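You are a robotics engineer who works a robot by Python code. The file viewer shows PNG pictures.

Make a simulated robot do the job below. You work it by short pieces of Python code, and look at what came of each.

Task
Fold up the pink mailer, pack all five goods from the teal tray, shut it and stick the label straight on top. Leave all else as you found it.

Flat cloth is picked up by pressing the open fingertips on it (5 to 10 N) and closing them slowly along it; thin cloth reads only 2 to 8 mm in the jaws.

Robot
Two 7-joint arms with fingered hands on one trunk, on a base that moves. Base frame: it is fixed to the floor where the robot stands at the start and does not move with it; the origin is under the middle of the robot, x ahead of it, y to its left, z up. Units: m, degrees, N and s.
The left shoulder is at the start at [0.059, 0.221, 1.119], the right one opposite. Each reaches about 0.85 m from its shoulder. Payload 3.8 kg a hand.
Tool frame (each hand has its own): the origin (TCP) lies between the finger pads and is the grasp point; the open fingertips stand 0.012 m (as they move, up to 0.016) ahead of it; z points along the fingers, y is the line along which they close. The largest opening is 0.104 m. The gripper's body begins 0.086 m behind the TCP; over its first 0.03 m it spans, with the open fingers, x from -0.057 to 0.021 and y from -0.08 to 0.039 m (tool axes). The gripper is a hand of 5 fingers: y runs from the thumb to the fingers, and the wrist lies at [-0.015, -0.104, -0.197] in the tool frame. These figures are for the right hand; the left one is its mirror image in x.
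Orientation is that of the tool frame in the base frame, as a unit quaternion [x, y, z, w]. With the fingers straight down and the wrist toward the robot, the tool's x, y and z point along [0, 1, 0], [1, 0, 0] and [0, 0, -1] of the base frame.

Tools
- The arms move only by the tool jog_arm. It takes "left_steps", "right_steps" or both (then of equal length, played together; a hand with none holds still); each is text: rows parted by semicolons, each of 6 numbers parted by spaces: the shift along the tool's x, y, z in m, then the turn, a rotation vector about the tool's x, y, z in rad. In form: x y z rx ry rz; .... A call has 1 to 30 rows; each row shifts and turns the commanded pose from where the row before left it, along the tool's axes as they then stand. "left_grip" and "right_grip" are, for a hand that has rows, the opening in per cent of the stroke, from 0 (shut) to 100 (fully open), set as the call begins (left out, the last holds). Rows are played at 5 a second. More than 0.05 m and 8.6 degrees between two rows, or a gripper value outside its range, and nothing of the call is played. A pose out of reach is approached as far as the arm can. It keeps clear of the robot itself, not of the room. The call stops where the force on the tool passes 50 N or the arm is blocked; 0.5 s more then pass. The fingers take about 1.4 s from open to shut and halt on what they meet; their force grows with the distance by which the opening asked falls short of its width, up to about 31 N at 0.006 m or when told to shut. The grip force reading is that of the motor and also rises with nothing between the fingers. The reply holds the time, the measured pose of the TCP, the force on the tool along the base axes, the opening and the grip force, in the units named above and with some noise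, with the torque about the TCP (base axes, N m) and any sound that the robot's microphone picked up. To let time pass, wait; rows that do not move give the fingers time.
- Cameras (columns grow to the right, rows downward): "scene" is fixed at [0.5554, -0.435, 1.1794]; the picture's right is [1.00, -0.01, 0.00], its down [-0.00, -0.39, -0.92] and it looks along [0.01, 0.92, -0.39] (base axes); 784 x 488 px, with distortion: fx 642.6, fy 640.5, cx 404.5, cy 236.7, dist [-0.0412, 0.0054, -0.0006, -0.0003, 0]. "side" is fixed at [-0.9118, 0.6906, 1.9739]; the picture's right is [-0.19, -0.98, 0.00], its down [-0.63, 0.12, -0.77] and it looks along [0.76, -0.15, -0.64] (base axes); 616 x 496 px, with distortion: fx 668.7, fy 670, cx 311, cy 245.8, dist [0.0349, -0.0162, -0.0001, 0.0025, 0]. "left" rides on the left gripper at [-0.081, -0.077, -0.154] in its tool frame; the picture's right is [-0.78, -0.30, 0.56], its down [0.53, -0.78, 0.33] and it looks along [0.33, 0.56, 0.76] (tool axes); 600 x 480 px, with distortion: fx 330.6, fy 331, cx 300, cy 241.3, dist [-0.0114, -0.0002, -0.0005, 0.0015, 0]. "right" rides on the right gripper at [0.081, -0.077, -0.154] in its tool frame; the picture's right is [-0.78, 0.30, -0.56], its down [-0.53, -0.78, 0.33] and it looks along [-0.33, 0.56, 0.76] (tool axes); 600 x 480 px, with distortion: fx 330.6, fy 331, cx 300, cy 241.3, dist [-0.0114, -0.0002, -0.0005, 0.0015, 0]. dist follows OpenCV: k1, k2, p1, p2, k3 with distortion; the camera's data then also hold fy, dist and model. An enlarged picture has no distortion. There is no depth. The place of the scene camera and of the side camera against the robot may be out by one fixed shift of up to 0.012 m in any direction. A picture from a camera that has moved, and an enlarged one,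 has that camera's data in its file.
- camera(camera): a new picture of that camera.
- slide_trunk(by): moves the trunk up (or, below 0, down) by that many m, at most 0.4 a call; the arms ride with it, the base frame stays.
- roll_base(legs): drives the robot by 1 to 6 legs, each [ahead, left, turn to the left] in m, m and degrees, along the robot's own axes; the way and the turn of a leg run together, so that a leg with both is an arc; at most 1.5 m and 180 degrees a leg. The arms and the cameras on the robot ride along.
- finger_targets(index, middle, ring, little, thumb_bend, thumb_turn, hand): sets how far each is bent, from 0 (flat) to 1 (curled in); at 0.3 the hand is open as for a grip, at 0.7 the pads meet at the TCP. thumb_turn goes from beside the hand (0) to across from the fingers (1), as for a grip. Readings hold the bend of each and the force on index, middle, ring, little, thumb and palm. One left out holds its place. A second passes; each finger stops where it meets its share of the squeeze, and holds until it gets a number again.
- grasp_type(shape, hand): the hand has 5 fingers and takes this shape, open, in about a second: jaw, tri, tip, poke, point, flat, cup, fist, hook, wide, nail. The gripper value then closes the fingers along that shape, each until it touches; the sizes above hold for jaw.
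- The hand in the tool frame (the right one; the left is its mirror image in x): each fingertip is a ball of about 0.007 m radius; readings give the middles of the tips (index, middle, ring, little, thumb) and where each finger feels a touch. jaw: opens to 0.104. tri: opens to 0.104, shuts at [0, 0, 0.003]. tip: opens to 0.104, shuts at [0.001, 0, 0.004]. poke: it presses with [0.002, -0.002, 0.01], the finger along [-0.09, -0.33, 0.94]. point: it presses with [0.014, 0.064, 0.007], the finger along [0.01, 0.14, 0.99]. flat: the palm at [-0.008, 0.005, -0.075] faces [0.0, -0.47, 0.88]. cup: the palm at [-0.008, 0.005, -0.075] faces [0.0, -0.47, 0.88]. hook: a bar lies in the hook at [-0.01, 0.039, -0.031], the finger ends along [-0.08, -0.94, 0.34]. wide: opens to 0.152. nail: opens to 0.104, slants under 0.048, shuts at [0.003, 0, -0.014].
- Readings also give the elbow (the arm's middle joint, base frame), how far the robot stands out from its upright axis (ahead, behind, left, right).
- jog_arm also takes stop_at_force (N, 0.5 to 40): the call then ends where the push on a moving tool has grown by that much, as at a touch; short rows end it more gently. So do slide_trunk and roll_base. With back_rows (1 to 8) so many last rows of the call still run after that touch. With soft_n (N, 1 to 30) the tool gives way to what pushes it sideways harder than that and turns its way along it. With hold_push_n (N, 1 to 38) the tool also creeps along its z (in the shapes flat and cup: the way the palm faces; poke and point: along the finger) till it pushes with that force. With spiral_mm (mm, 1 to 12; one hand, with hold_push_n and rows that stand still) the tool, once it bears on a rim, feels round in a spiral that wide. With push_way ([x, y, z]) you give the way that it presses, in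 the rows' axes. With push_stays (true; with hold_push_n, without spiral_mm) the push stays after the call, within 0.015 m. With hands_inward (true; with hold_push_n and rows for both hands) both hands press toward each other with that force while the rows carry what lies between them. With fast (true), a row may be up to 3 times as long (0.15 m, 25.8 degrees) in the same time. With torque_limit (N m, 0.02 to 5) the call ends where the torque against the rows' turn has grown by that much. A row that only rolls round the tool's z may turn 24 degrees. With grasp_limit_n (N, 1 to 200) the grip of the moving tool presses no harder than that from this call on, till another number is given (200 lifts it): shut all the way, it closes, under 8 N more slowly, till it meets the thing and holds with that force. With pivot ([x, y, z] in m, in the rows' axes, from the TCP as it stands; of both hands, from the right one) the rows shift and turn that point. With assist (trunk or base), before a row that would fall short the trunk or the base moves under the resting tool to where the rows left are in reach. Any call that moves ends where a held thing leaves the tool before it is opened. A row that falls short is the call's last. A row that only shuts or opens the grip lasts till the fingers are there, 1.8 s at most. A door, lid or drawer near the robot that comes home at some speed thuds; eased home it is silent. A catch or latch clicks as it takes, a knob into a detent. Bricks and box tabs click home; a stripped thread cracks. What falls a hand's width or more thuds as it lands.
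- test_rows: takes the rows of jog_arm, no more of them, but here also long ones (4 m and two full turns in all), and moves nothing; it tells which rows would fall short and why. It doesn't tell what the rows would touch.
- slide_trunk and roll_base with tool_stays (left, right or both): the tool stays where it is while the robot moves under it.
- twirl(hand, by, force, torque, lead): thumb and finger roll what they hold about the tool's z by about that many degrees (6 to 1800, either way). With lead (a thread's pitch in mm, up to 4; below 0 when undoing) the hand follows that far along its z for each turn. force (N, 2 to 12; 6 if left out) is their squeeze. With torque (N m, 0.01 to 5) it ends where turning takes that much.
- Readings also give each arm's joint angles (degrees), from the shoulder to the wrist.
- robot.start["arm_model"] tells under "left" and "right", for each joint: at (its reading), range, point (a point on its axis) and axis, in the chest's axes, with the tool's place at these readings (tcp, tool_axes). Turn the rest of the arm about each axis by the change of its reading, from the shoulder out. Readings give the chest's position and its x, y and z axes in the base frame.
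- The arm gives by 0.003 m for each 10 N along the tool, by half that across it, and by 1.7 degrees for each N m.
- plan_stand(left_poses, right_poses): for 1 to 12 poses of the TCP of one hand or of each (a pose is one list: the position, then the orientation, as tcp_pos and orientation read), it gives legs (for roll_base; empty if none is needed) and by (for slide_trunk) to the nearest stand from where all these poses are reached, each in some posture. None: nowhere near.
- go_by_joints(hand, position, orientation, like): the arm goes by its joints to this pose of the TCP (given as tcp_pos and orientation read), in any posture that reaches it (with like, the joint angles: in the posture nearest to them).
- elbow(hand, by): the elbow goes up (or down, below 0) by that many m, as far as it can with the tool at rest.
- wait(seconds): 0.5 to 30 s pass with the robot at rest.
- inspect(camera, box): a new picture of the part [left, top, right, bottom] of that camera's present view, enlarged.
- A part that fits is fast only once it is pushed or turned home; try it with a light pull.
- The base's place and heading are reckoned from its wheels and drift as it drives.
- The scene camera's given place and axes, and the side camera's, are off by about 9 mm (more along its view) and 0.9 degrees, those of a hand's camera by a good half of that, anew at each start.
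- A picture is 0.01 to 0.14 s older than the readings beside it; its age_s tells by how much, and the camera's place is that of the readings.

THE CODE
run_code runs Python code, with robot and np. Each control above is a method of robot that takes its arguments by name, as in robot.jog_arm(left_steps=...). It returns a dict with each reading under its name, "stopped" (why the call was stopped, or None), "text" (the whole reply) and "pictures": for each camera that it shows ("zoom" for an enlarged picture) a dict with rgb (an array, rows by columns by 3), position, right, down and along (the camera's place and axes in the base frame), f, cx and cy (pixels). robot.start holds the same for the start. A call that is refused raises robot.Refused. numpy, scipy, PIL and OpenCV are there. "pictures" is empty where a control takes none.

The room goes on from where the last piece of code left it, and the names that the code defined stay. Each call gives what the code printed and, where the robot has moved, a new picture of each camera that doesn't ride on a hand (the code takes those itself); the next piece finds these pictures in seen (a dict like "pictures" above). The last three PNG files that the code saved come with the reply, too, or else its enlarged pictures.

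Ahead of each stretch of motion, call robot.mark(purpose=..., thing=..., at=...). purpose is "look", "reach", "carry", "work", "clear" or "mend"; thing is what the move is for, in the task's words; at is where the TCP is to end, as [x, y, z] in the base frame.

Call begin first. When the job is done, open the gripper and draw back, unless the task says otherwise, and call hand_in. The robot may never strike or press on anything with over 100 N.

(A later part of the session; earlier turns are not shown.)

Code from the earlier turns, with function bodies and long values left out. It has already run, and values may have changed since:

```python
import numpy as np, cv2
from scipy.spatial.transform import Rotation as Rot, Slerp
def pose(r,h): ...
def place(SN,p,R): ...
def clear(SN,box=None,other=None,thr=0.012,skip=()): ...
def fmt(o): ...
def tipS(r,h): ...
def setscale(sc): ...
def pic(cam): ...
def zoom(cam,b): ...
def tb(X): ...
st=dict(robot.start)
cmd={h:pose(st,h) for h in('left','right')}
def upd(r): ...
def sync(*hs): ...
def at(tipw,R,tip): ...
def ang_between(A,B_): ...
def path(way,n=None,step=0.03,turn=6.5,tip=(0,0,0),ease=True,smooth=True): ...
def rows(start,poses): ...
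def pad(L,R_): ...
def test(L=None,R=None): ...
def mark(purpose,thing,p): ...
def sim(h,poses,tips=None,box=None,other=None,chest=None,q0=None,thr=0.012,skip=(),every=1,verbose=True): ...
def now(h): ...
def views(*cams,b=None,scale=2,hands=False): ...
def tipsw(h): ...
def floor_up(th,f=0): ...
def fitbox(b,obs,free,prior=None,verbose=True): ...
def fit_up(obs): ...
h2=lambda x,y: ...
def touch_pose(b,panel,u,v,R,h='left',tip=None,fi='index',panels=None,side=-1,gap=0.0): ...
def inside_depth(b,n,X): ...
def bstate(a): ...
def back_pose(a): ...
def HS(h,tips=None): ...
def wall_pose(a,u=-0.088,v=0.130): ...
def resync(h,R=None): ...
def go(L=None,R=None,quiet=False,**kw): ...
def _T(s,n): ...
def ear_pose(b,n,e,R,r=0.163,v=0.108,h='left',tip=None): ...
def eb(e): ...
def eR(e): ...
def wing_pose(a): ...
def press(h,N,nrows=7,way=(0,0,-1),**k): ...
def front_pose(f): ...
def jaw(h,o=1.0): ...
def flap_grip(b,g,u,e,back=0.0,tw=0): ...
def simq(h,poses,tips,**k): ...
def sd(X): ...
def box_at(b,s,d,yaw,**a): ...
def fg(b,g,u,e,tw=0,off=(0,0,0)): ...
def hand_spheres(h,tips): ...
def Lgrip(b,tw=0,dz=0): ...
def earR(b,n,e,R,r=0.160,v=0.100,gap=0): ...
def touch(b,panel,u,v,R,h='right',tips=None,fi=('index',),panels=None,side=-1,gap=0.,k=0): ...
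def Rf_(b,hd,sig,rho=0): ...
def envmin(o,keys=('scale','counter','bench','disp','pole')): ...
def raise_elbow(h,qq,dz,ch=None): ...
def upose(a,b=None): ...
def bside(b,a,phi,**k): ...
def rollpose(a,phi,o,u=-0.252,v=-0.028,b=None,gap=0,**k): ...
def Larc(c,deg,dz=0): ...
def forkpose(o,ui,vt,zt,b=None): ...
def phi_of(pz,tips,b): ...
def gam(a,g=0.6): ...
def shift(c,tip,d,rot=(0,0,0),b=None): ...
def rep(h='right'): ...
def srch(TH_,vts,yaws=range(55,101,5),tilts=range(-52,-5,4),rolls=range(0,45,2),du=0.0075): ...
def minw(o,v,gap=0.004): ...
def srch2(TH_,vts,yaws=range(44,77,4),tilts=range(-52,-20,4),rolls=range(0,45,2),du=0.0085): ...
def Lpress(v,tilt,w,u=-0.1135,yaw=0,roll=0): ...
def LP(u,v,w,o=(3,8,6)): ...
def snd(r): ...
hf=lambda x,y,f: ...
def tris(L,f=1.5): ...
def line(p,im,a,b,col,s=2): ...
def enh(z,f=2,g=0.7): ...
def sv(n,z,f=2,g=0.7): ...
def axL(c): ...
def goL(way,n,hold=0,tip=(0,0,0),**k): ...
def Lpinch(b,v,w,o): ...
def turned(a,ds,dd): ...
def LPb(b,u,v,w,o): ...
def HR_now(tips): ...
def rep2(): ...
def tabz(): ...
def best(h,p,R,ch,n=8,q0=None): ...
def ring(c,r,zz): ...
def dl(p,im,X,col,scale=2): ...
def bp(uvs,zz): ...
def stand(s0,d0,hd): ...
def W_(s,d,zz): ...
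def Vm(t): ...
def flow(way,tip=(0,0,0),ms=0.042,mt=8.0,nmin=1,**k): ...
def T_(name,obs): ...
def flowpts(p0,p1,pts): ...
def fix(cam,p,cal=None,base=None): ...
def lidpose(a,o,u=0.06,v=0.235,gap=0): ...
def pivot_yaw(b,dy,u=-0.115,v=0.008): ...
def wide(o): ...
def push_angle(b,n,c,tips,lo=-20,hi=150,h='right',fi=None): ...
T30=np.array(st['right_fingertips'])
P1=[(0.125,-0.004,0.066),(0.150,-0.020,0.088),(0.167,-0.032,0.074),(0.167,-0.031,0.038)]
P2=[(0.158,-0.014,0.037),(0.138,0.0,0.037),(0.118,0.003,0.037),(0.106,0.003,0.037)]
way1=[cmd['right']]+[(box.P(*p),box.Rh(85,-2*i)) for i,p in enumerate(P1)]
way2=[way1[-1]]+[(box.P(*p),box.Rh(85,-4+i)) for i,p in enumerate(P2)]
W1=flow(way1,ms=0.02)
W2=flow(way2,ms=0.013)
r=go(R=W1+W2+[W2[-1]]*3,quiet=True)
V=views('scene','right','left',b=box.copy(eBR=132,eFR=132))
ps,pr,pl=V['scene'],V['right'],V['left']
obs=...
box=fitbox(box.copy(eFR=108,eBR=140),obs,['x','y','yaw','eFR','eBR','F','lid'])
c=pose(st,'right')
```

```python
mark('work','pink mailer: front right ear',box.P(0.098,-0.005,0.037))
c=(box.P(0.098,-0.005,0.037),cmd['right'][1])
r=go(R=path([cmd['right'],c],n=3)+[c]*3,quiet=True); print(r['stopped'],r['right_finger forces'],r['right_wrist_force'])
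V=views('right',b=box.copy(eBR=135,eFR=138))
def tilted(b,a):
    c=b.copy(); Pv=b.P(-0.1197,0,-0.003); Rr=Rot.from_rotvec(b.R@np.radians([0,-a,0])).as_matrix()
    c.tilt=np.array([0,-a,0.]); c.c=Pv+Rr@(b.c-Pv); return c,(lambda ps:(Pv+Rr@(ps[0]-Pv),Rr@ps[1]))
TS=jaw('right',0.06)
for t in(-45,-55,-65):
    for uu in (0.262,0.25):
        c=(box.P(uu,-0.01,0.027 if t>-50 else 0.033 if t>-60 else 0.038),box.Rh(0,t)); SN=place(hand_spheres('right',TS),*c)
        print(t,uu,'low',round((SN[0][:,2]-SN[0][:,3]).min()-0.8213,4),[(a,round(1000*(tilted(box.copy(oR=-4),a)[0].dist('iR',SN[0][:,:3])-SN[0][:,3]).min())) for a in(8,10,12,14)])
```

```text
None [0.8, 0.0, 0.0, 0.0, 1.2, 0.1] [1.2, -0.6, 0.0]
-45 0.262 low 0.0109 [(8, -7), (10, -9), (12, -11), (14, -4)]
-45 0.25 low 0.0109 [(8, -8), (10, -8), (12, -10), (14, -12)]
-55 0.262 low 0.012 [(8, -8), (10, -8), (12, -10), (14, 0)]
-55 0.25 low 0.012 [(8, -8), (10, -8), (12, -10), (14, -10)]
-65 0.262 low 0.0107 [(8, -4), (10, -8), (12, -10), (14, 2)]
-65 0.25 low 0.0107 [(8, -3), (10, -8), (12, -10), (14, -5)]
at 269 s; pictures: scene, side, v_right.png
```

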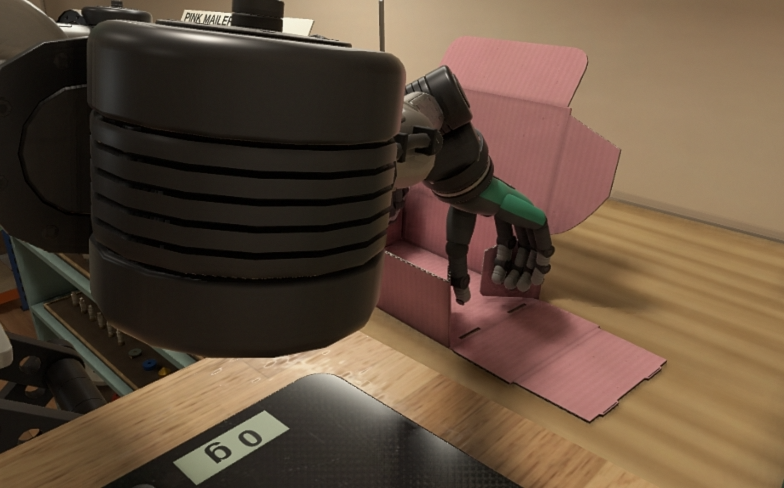

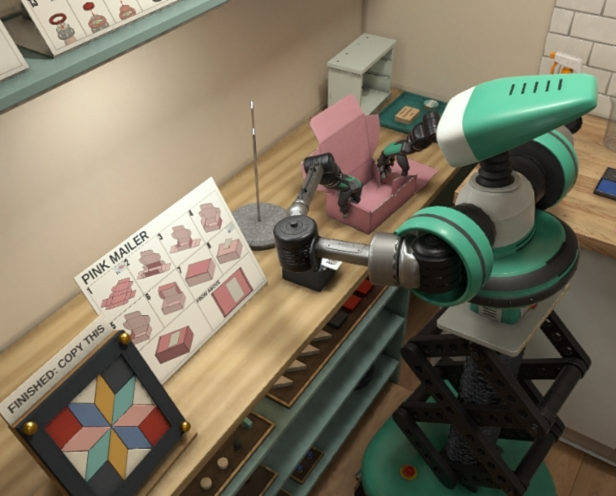

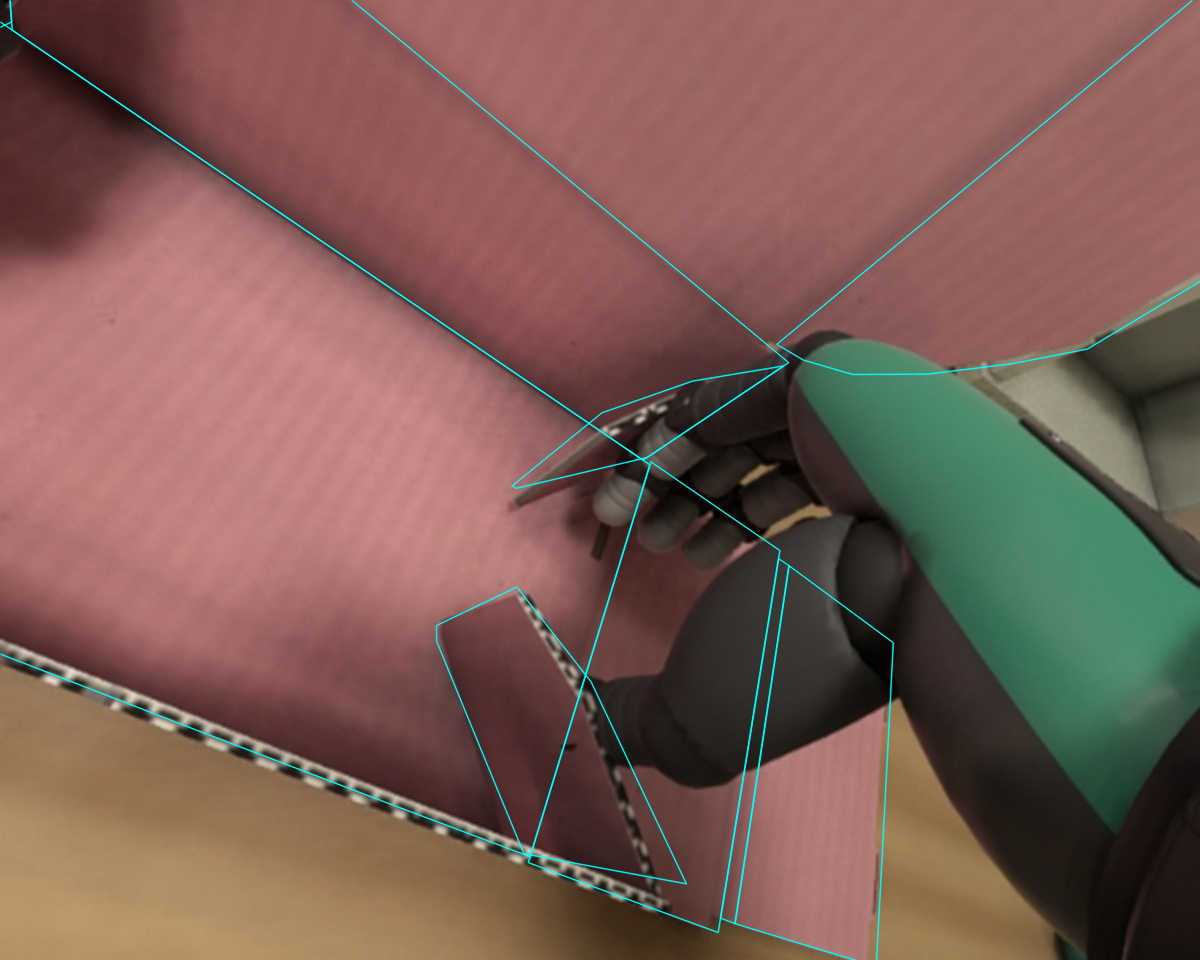

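```python
box.a.update(eFR=80,eBR=85,F=90.5)
resync('left',pose(st,'left')[1]); L0=(cmd['left'][0]+[0,0,-0.003],cmd['left'][1])
wayR=[cmd['right'],(box.P(0.135,-0.005,0.055),box.Rh(82,-3)),(box.P(0.21,-0.012,0.105),box.Rh(58,-16)),(box.P(0.285,-0.02,0.105),box.Rh(28,-36)),(box.P(0.305,-0.02,0.060),box.Rh(6,-55)),(box.P(0.285,-0.02,0.040),box.Rh(0,-60))]
WR=flow(wayR); n=len(WR); print(n)
taus=np.interp(np.arange(1,n+1),[0,n-8,n-1,n],[0,0,16,16])
WL=[tilted(box,t)[1](L0) for t in taus]; BX=[tilted(box.copy(oR=-min(t,4)),t)[0] for t in taus]
o,qq=simq('right',WR,TS,box=BX,thr=0.015); print(envmin(o))
print(min(np.linalg.norm(S[0][:,:3]-V['right']['position']*0-np.array([0.5608,-0.4419,1.1769]),axis=1).min() for S in o))
o,_=simq('left',WL,np.array(st['left_fingertips']),thr=0.02)
print(box.inv(BX[-1].pt('iR',0.2755,0)))
```

```text
18
   0  thumb/eFR:-3 middle/eBR:-1 index/eBR:-1 middle/eFR:1 index/eFR:10 ring/eFR:11 
   1  thumb/eFR:-3 index/eBR:0 index/eFR:3 middle/eFR:13 
   2  index/eFR:14 thumb/eFR:14 
   17   ('q', [91.0, 78.0, -91.0, 66.0, -65.0, 87.0, -106.0], 'elb', [0.3, -0.34, 0.28])
{'scale': 122, 'counter': 92, 'bench': 16, 'disp': 301, 'pole': 373}
0.2082650176014
   14  thumb/bench:20 
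   15  thumb/bench:19 
   16  thumb/bench:19 
   17  thumb/bench:19 ('q', [79.0, 31.0, -81.0, 91.0, 110.0, -48.0, -52.0], 'elb', [-0.54, -0.16, 0.21])
[[ 0.262  -0.      0.0982]]
at 269 s; pictures: none, as the robot has not moved
```

```python
mark('reach','pink mailer: right side panel, from below',WR[-1][0])
r=go(L=WL,R=WR,left_grip=0,right_grip=4,grasp_limit_n=31); snd(r)
V=views('scene','right','left',b=BX[-1])
```

```text
t 273.5 stopped: None
  left {'tcp_pos': [0.5136, 0.325, 0.8597], 'wrist_force': [-0.5, 0.6, 14.4], 'torque': [0.14, 0.07, -0.08], 'width': 0.0012, 'finger forces': [19.4, 7.6, 5.3, 2.8, 33.3, 0.1]}
  right {'tcp_pos': [0.762, 0.0033, 0.8661], 'wrist_force': [-0.5, -0.7, -0.2], 'torque': [0.01, 0.0, -0.01], 'width': 0.0056, 'finger forces': [0.0, 0.1, 0.0, 0.1, 0.0, 0.1]}
  + left_touch [[-0.009, 0.0015, 0.0036], [0.0095, -0.0002, 0.0032], [0.0267, -0.0011, 0.0002], [0.0417, -0.0013, -0.0132], [-0.0004, -0.0072, 0.0018]]
  + left joints allow a turn about the tool's z of [130.0, -20.0]
  + right joints allow a turn about the tool's z of [40.0, -50.0]
  err left [1.5 0.5 5.6] 0.5 elbow [0.1127, 0.5381, 1.0315] [78.9, 30.5, -79.4, 90.5, 109.4, -48.7, -51.6]
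  err right [1.  0.1 1.8] 0.3 elbow [0.5285, -0.2184, 1.1078] [90.4, 77.9, -90.3, 65.8, -65.4, 86.5, -106.2]
at 274 s; pictures: scene, side, v_scene.png, v_right.png, v_left.png
```

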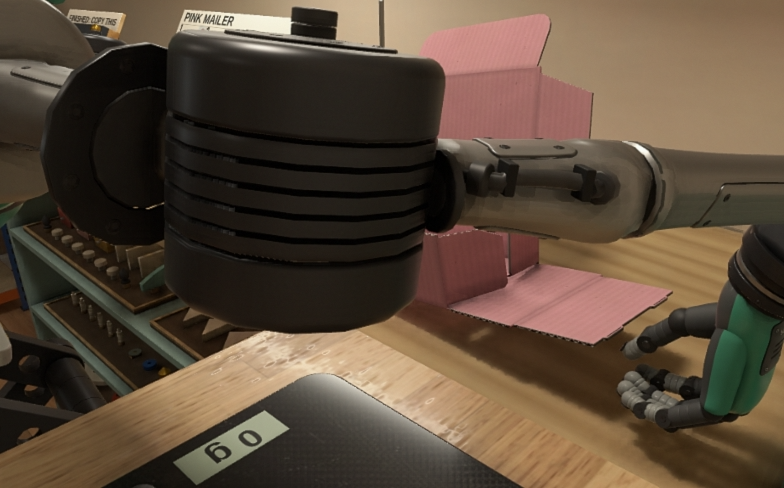

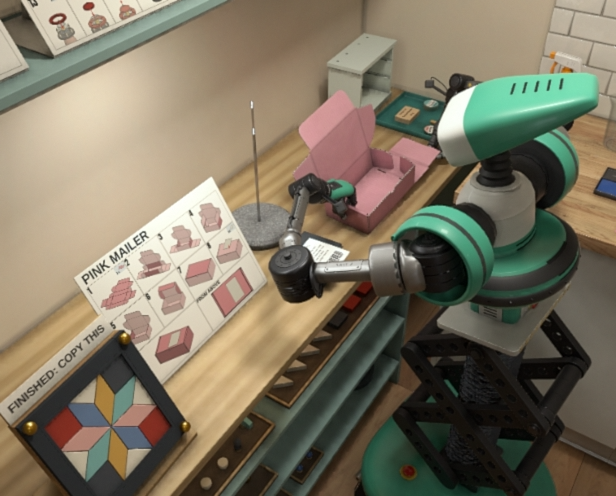

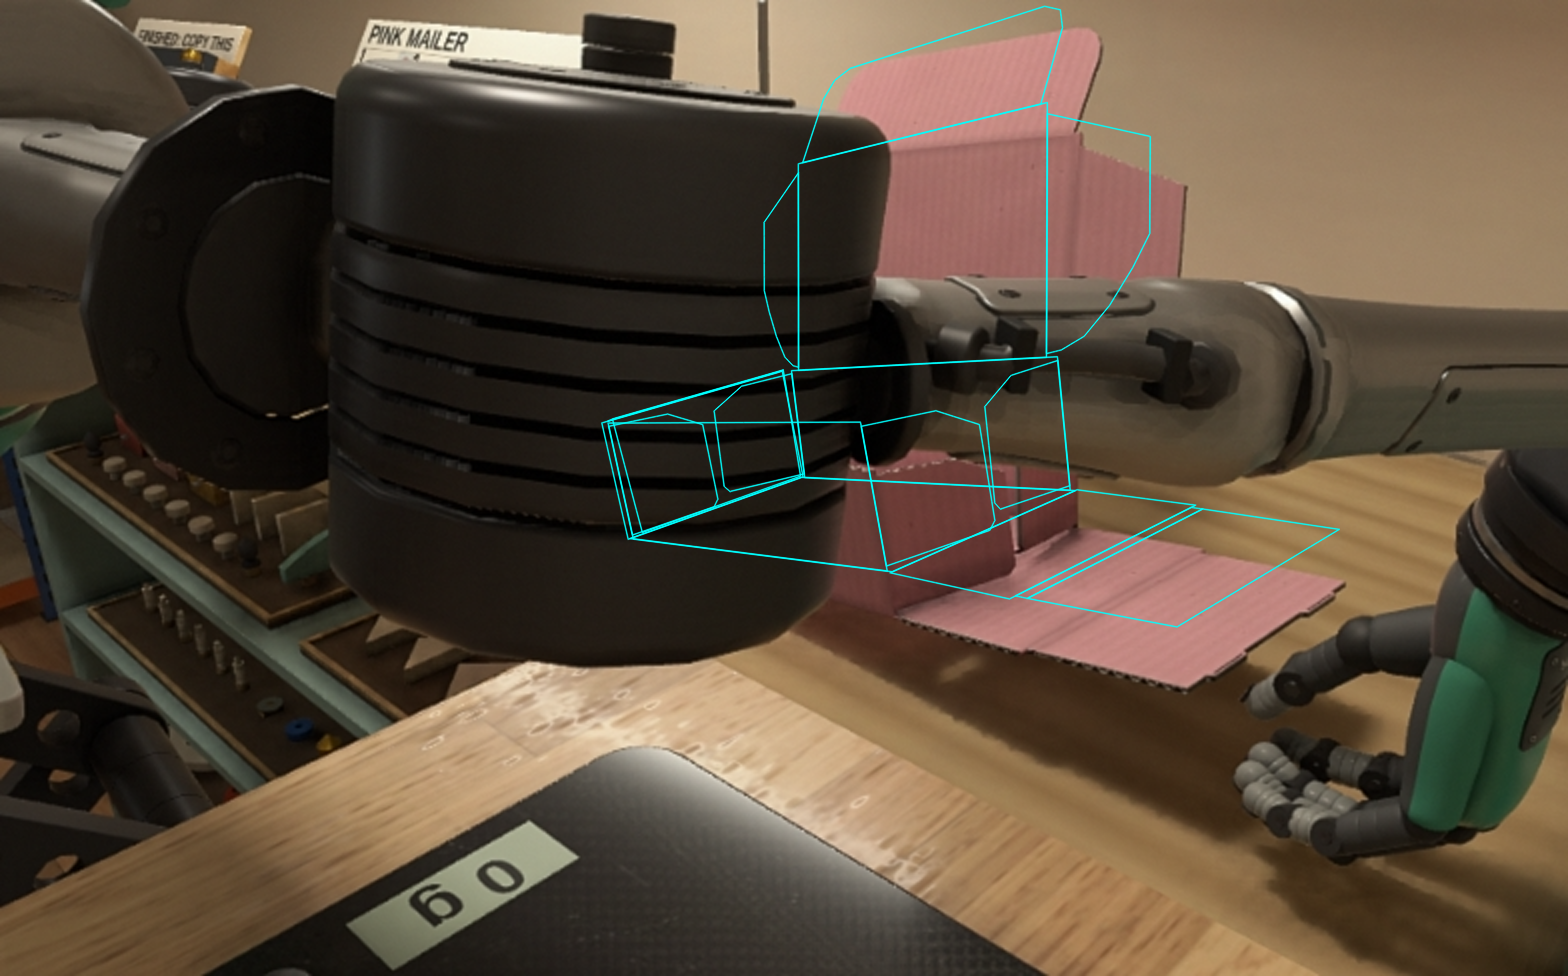

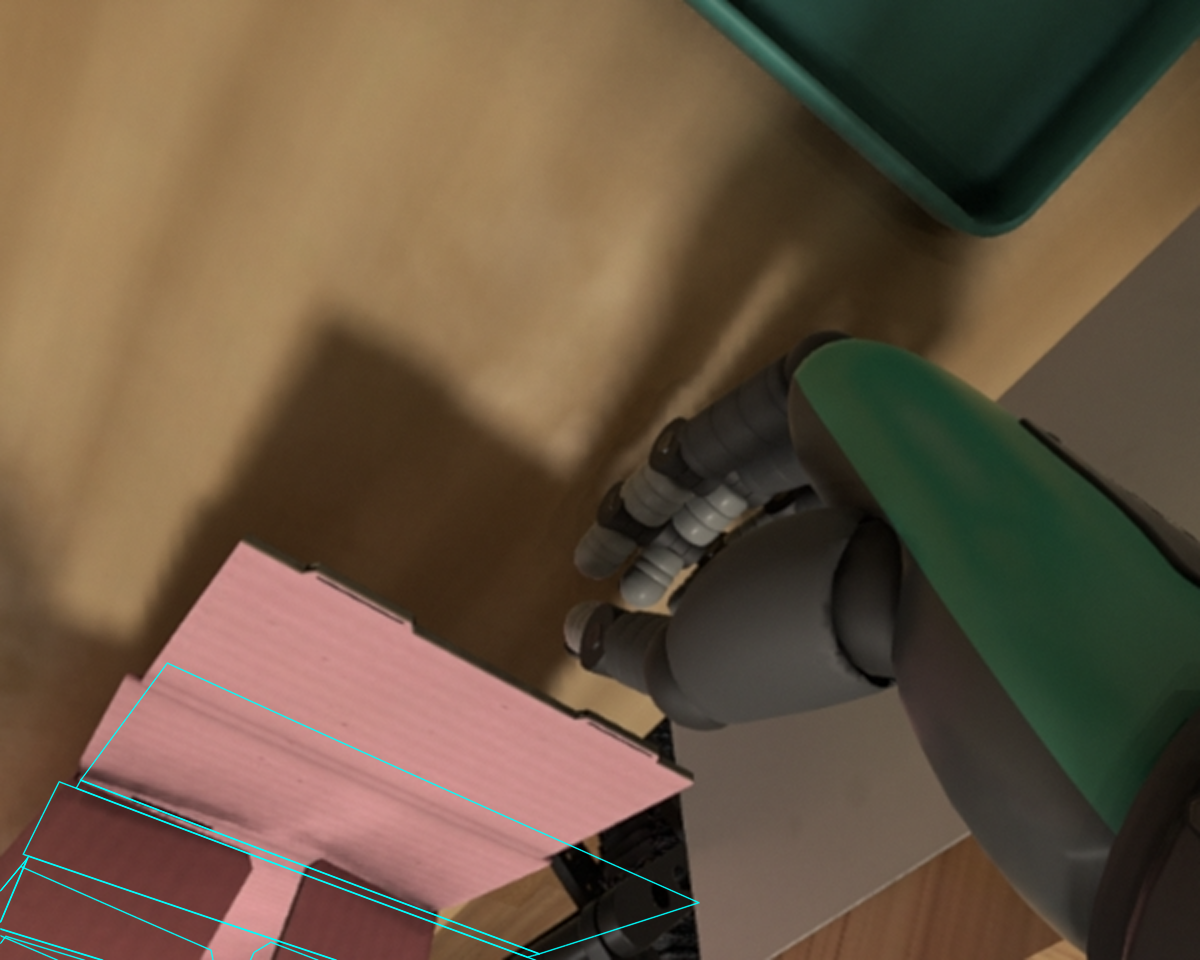

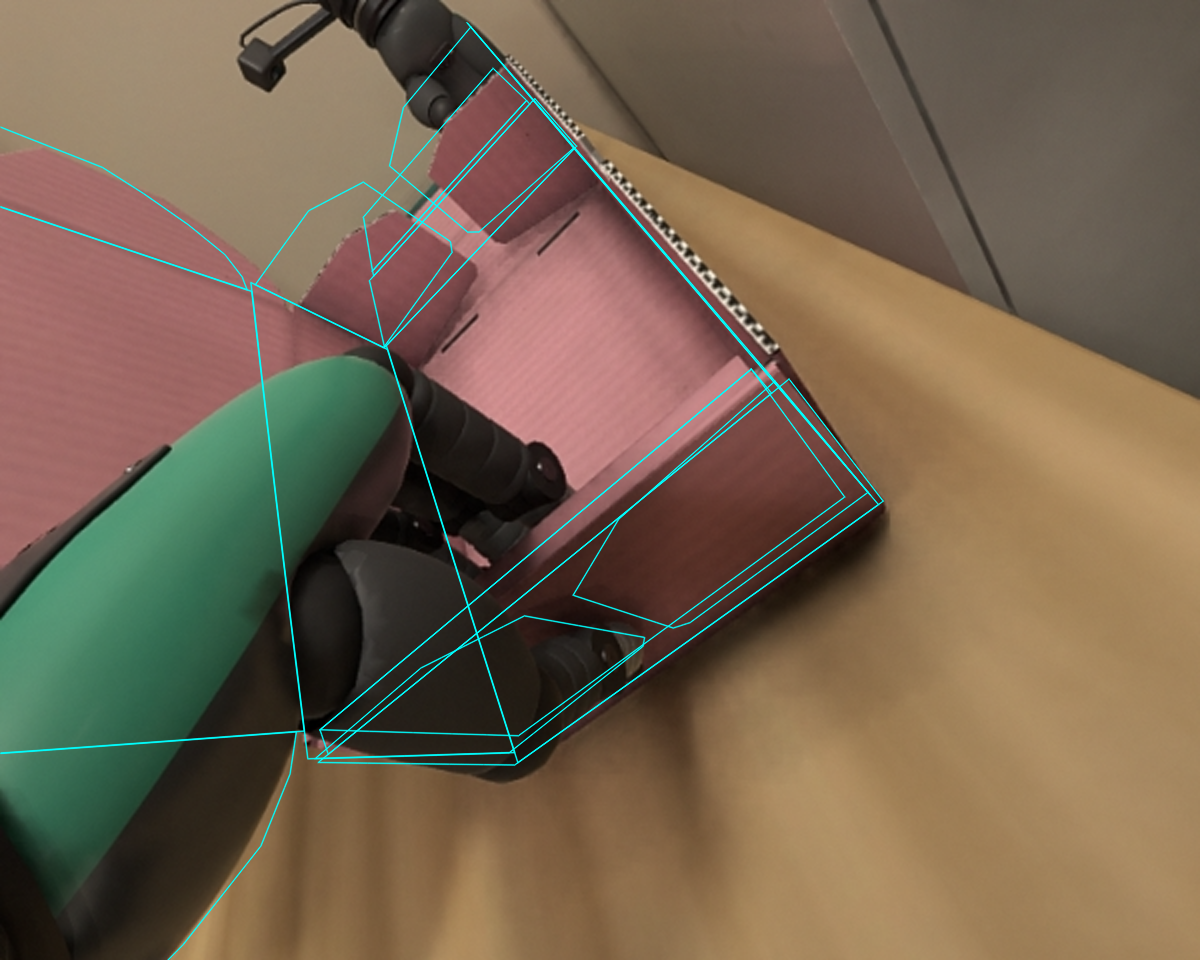

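```python
ps,pr,pl=V['scene'],V['right'],V['left']
bt=tilted(box.copy(oR=-4),10)[0]
obs=[(ps,h2(1345,582),'iR',(267.5,64)),(ps,h2(1188,686),'iR',(267.5,-64)),(ps,h2(1204,551),'oR',(189.1,71)),(ps,h2(903,618),'floor',(116,-71)),(ps,h2(1186,186),'wR',(170,249)),
 (pr,h2(243,542),'iR',(267.5,64)),(pr,h2(691,783),'iR',(267.5,-64)),(pr,h2(126,676),'oR',(189.1,71)),(pr,h2(303,866) if False else h2(250,857),'eBR',(179,76)),(pl,h2(460,333),'floor',(110,37.5)),(pl,h2(558,234),'floor',(110,-37.5)),(pl,h2(886,508),'oL',(-116,-71),-3)]
bt=fitbox(bt,obs,['x','y','z','yaw','ty','oR','eBR','lid'])
print('left edge',box.inv(bt.pt('floor',-0.1197,0,-0.003)),'far edge',box.inv(bt.pt('iR',0.2725,0)),'tips',box.inv(tipsw('right')).round(3),st['right_fingertips'])
```

```text
fit [0.5895 0.2332 0.8443] -48.8 [  0.     -10.9864   0.    ] {'B': 84.9, 'lid': -8.8, 'wL': -17.4, 'eBL': 90.0, 'F': 90.5, 'eFL': 90.0, 'eFR': 80.0, 'wR': -0.7, 'oL': 90.0, 'sL': 78.0, 'iL': 102.0, 'eBR': 61.8, 'oR': -0.5, 'flap': -22.0} res mm [ 0.9  1.3  0.5  1.8 -0.3  0.4 -0.7  0.  -0.4  1.7 -1.   0.1  1.9  0.3 -1.9  2.9  1.3 -0.4 -1.4  0.8 -0.9  0.2  0.1  0.7]
left edge [[-0.118   0.0009 -0.0057]] far edge [[0.2667 0.0024 0.0707]] tips [[ 0.288 -0.013  0.031]
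 [ 0.287 -0.03   0.031]
 [ 0.292 -0.046  0.032]
 [ 0.302 -0.062  0.035]
 [ 0.277 -0.02   0.05 ]] [[0.0058, 0.0101, 0.0035], [-0.011, 0.0097, 0.0044], [-0.0272, 0.0114, -0.0004], [-0.0427, 0.0139, -0.0116], [-0.0003, -0.0111, 0.003]]
at 274 s; pictures: none, as the robot has not moved
```

```python
box.a.update(eFR=88,eBR=92); box.yaw=-48.9; box.c[:2]+=(box.R@np.array([0.001,0.001,0]))[:2]
TT=np.array(st['right_fingertips'][4])
def TH_(u,w,t,v=-0.02,tip=None,yaw=0): return at(box.P(u,v,w),box.Rh(yaw,t),TT if tip is None else tip)
wayR=[cmd['right'],TH_(0.252,0.050,-60),TH_(0.234,0.064,-60),TH_(0.215,0.082,-61),TH_(0.195,0.096,-62)]
WR=path(wayR,n=11,tip=TT)
taus=[16,16,16,16,14.5,12,9.5,7,4.5,2,0]
WL=[tilted(box,t)[1]((L0[0]+[0,0,-0.0015],L0[1])) for t in taus]
o,_=simq('right',WR,np.array(st['right_fingertips']),thr=0.012)
mark('work','pink mailer: right side wall raised',WR[-1][0])
r=go(L=WL,R=WR); snd(r)
V=views('scene','right','left',b=box.copy(oR=48,sR=8,iR=8))
```

```text
10   ('q', [94.0, 82.0, -88.0, 84.0, -65.0, 87.0, -91.0], 'elb', [0.3, -0.36, 0.29])
t 276.2 stopped: None
  left {'tcp_pos': [0.5177, 0.3208, 0.8586], 'wrist_force': [-7.8, 6.7, 16.9], 'torque': [-0.05, -0.11, -0.06], 'width': 0.0009, 'finger forces': [17.0, 9.7, 2.1, 0.0, 35.8, 0.0]}
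  right {'tcp_pos': [0.7096, 0.0644, 0.9148], 'wrist_force': [1.9, -3.0, -0.3], 'torque': [0.06, 0.01, 0.04], 'width': 0.0048, 'finger forces': [0.0, 0.1, 0.0, 0.0, 3.5, 0.0]}
  + left_touch [[-0.0057, -0.0008, 0.0041], [0.0087, -0.0021, 0.0037], [0.0273, -0.003, -0.0007], None, [-0.0001, -0.0121, 0.002]]
  + right_touch [None, None, None, None, [0.0025, -0.0154, 0.0053]]
  + left joints allow a turn about the tool's z of [90.0, -200.0]
  + right joints allow a turn about the tool's z of [50.0, -70.0]
  err left [-0.4  3.1  6.9] 0.5 elbow [0.1595, 0.5219, 1.072] [89.4, 22.0, -87.6, 85.6, 102.4, -56.7, -38.0]
  err right [ 0.4 -1.2  2.9] 0.3 elbow [0.5168, -0.2331, 1.118] [97.1, 81.8, -90.9, 83.7, -65.0, 86.7, -91.0]
at 276 s; pictures: scene, side, v_scene.png, v_right.png, v_left.png
```

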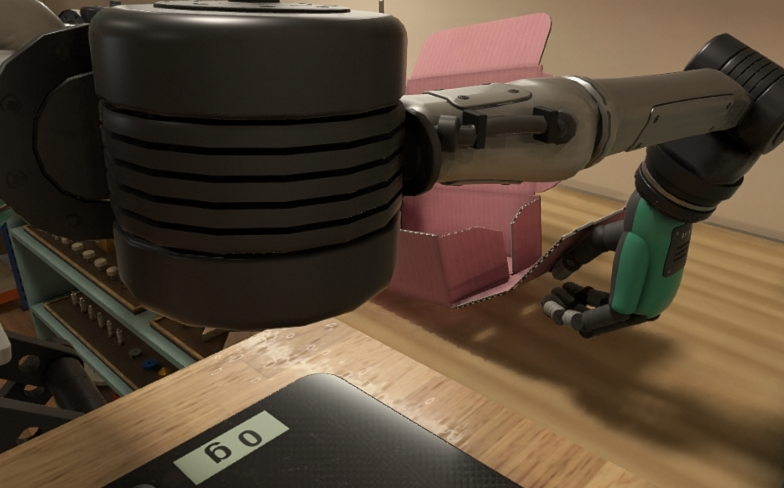

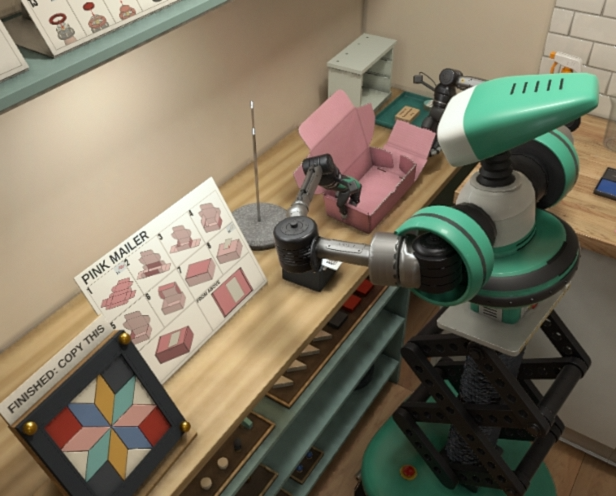

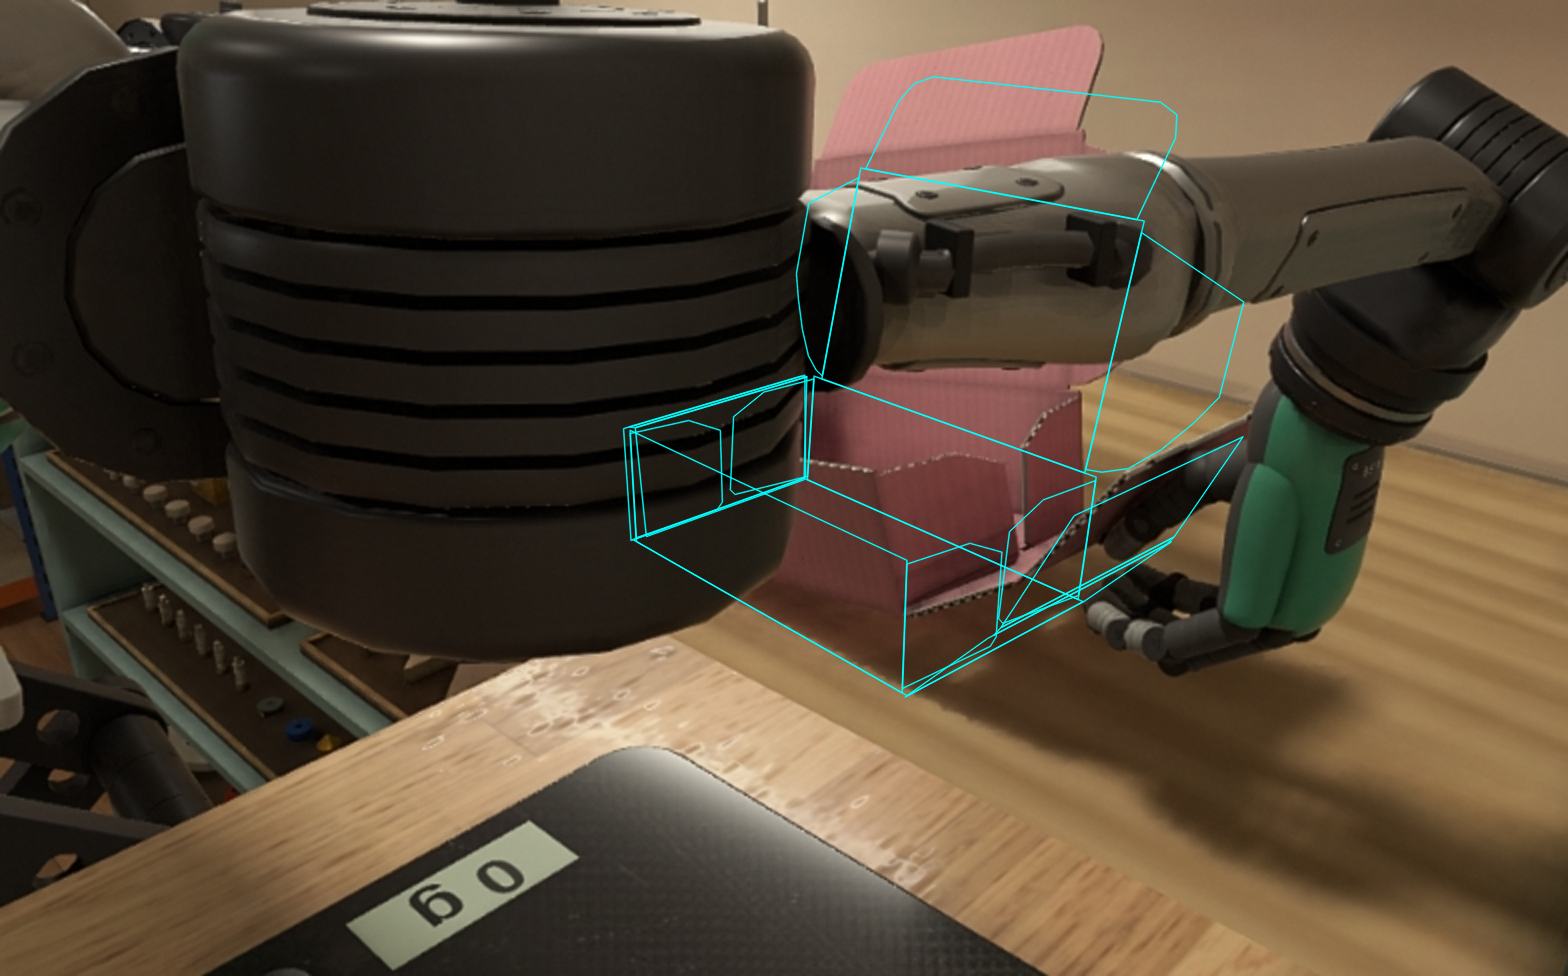

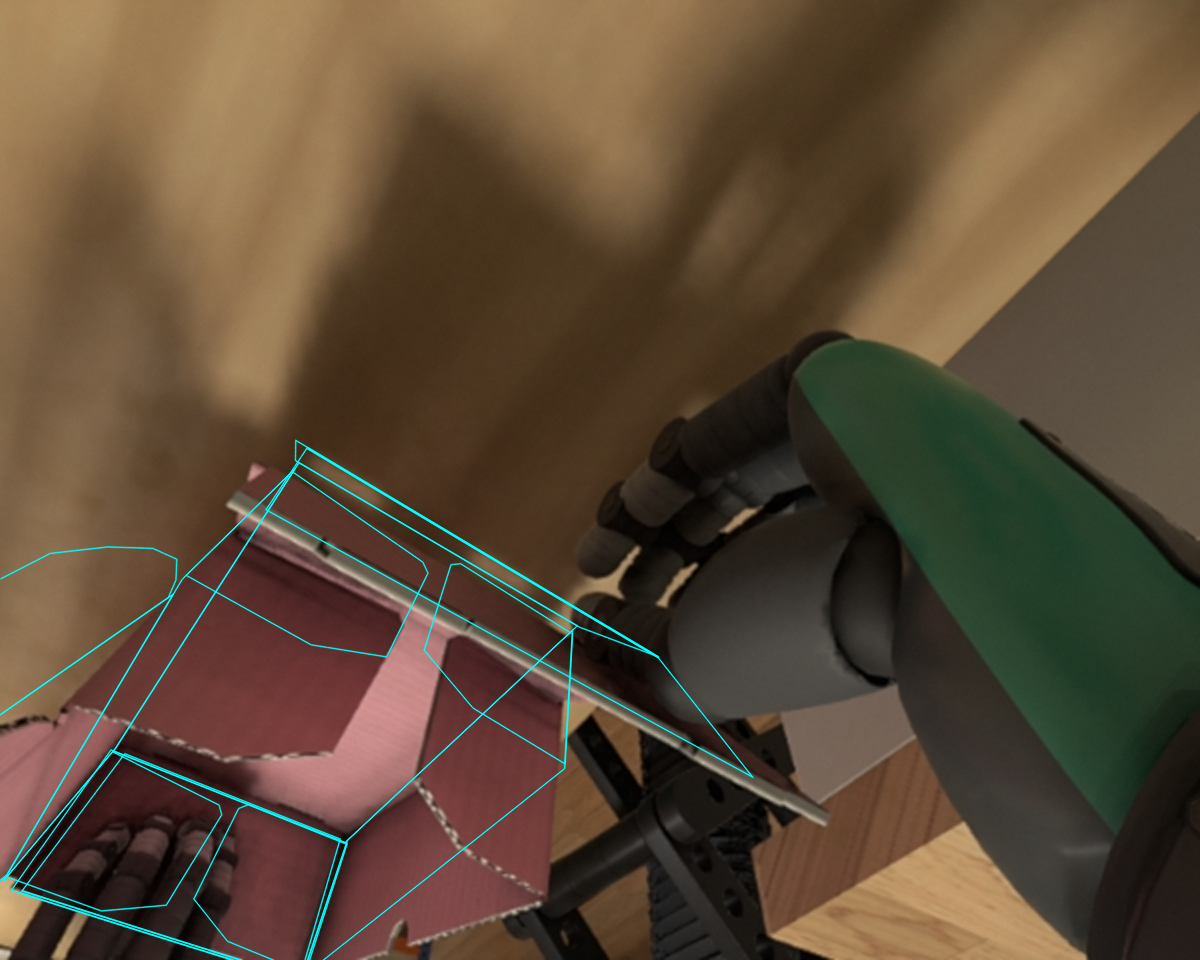

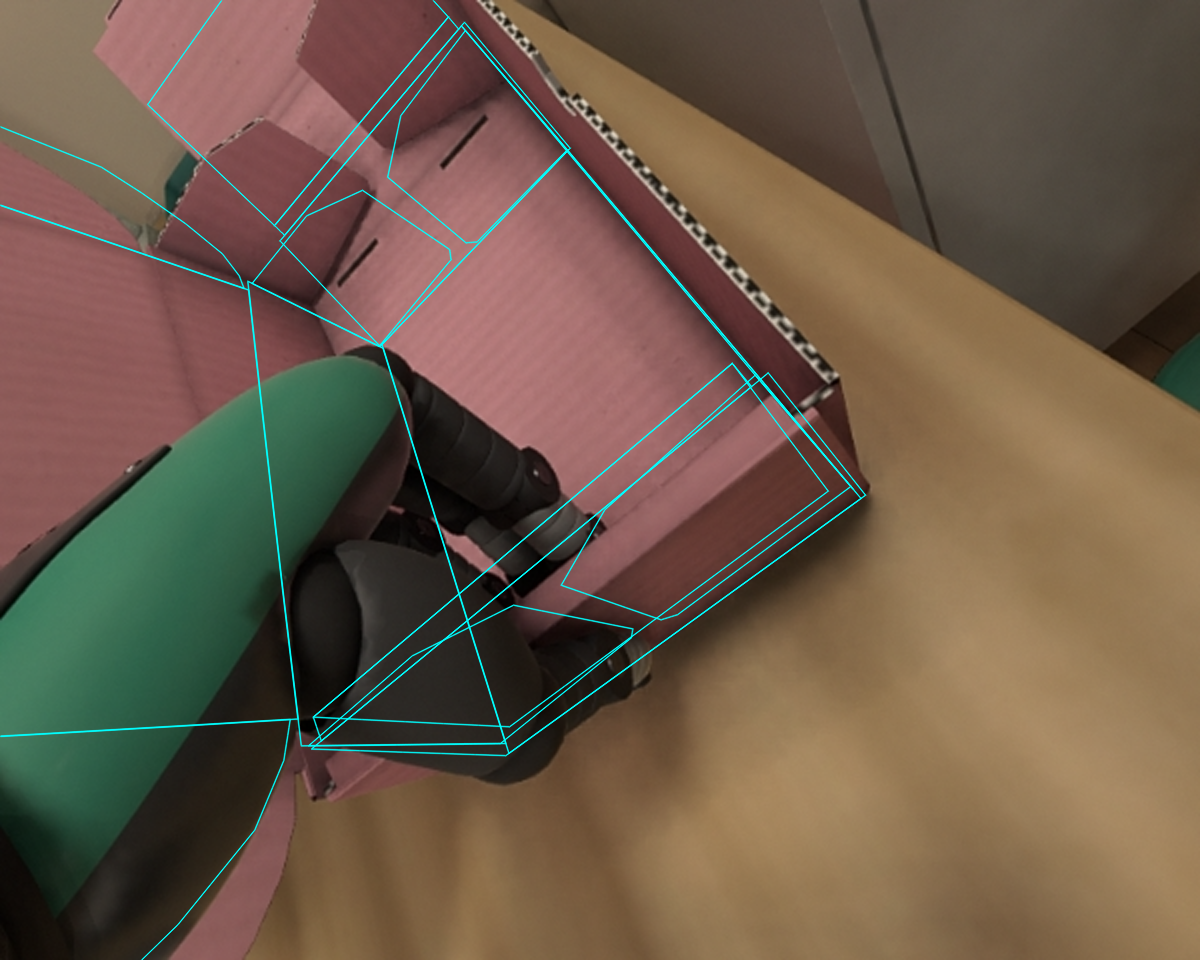

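```python
zl=zoom('left',(100,0,280,170)); sv('z1.png',zl,2,0.6)
zs=zoom('scene',(430,200,590,320)); sv('z2.png',zs,2,0.6)
zr=zoom('right',(100,220,310,400)); sv('z3.png',zr,2,0.6)
```

```text
at 276 s; pictures: z1.png, z2.png, z3.png
```

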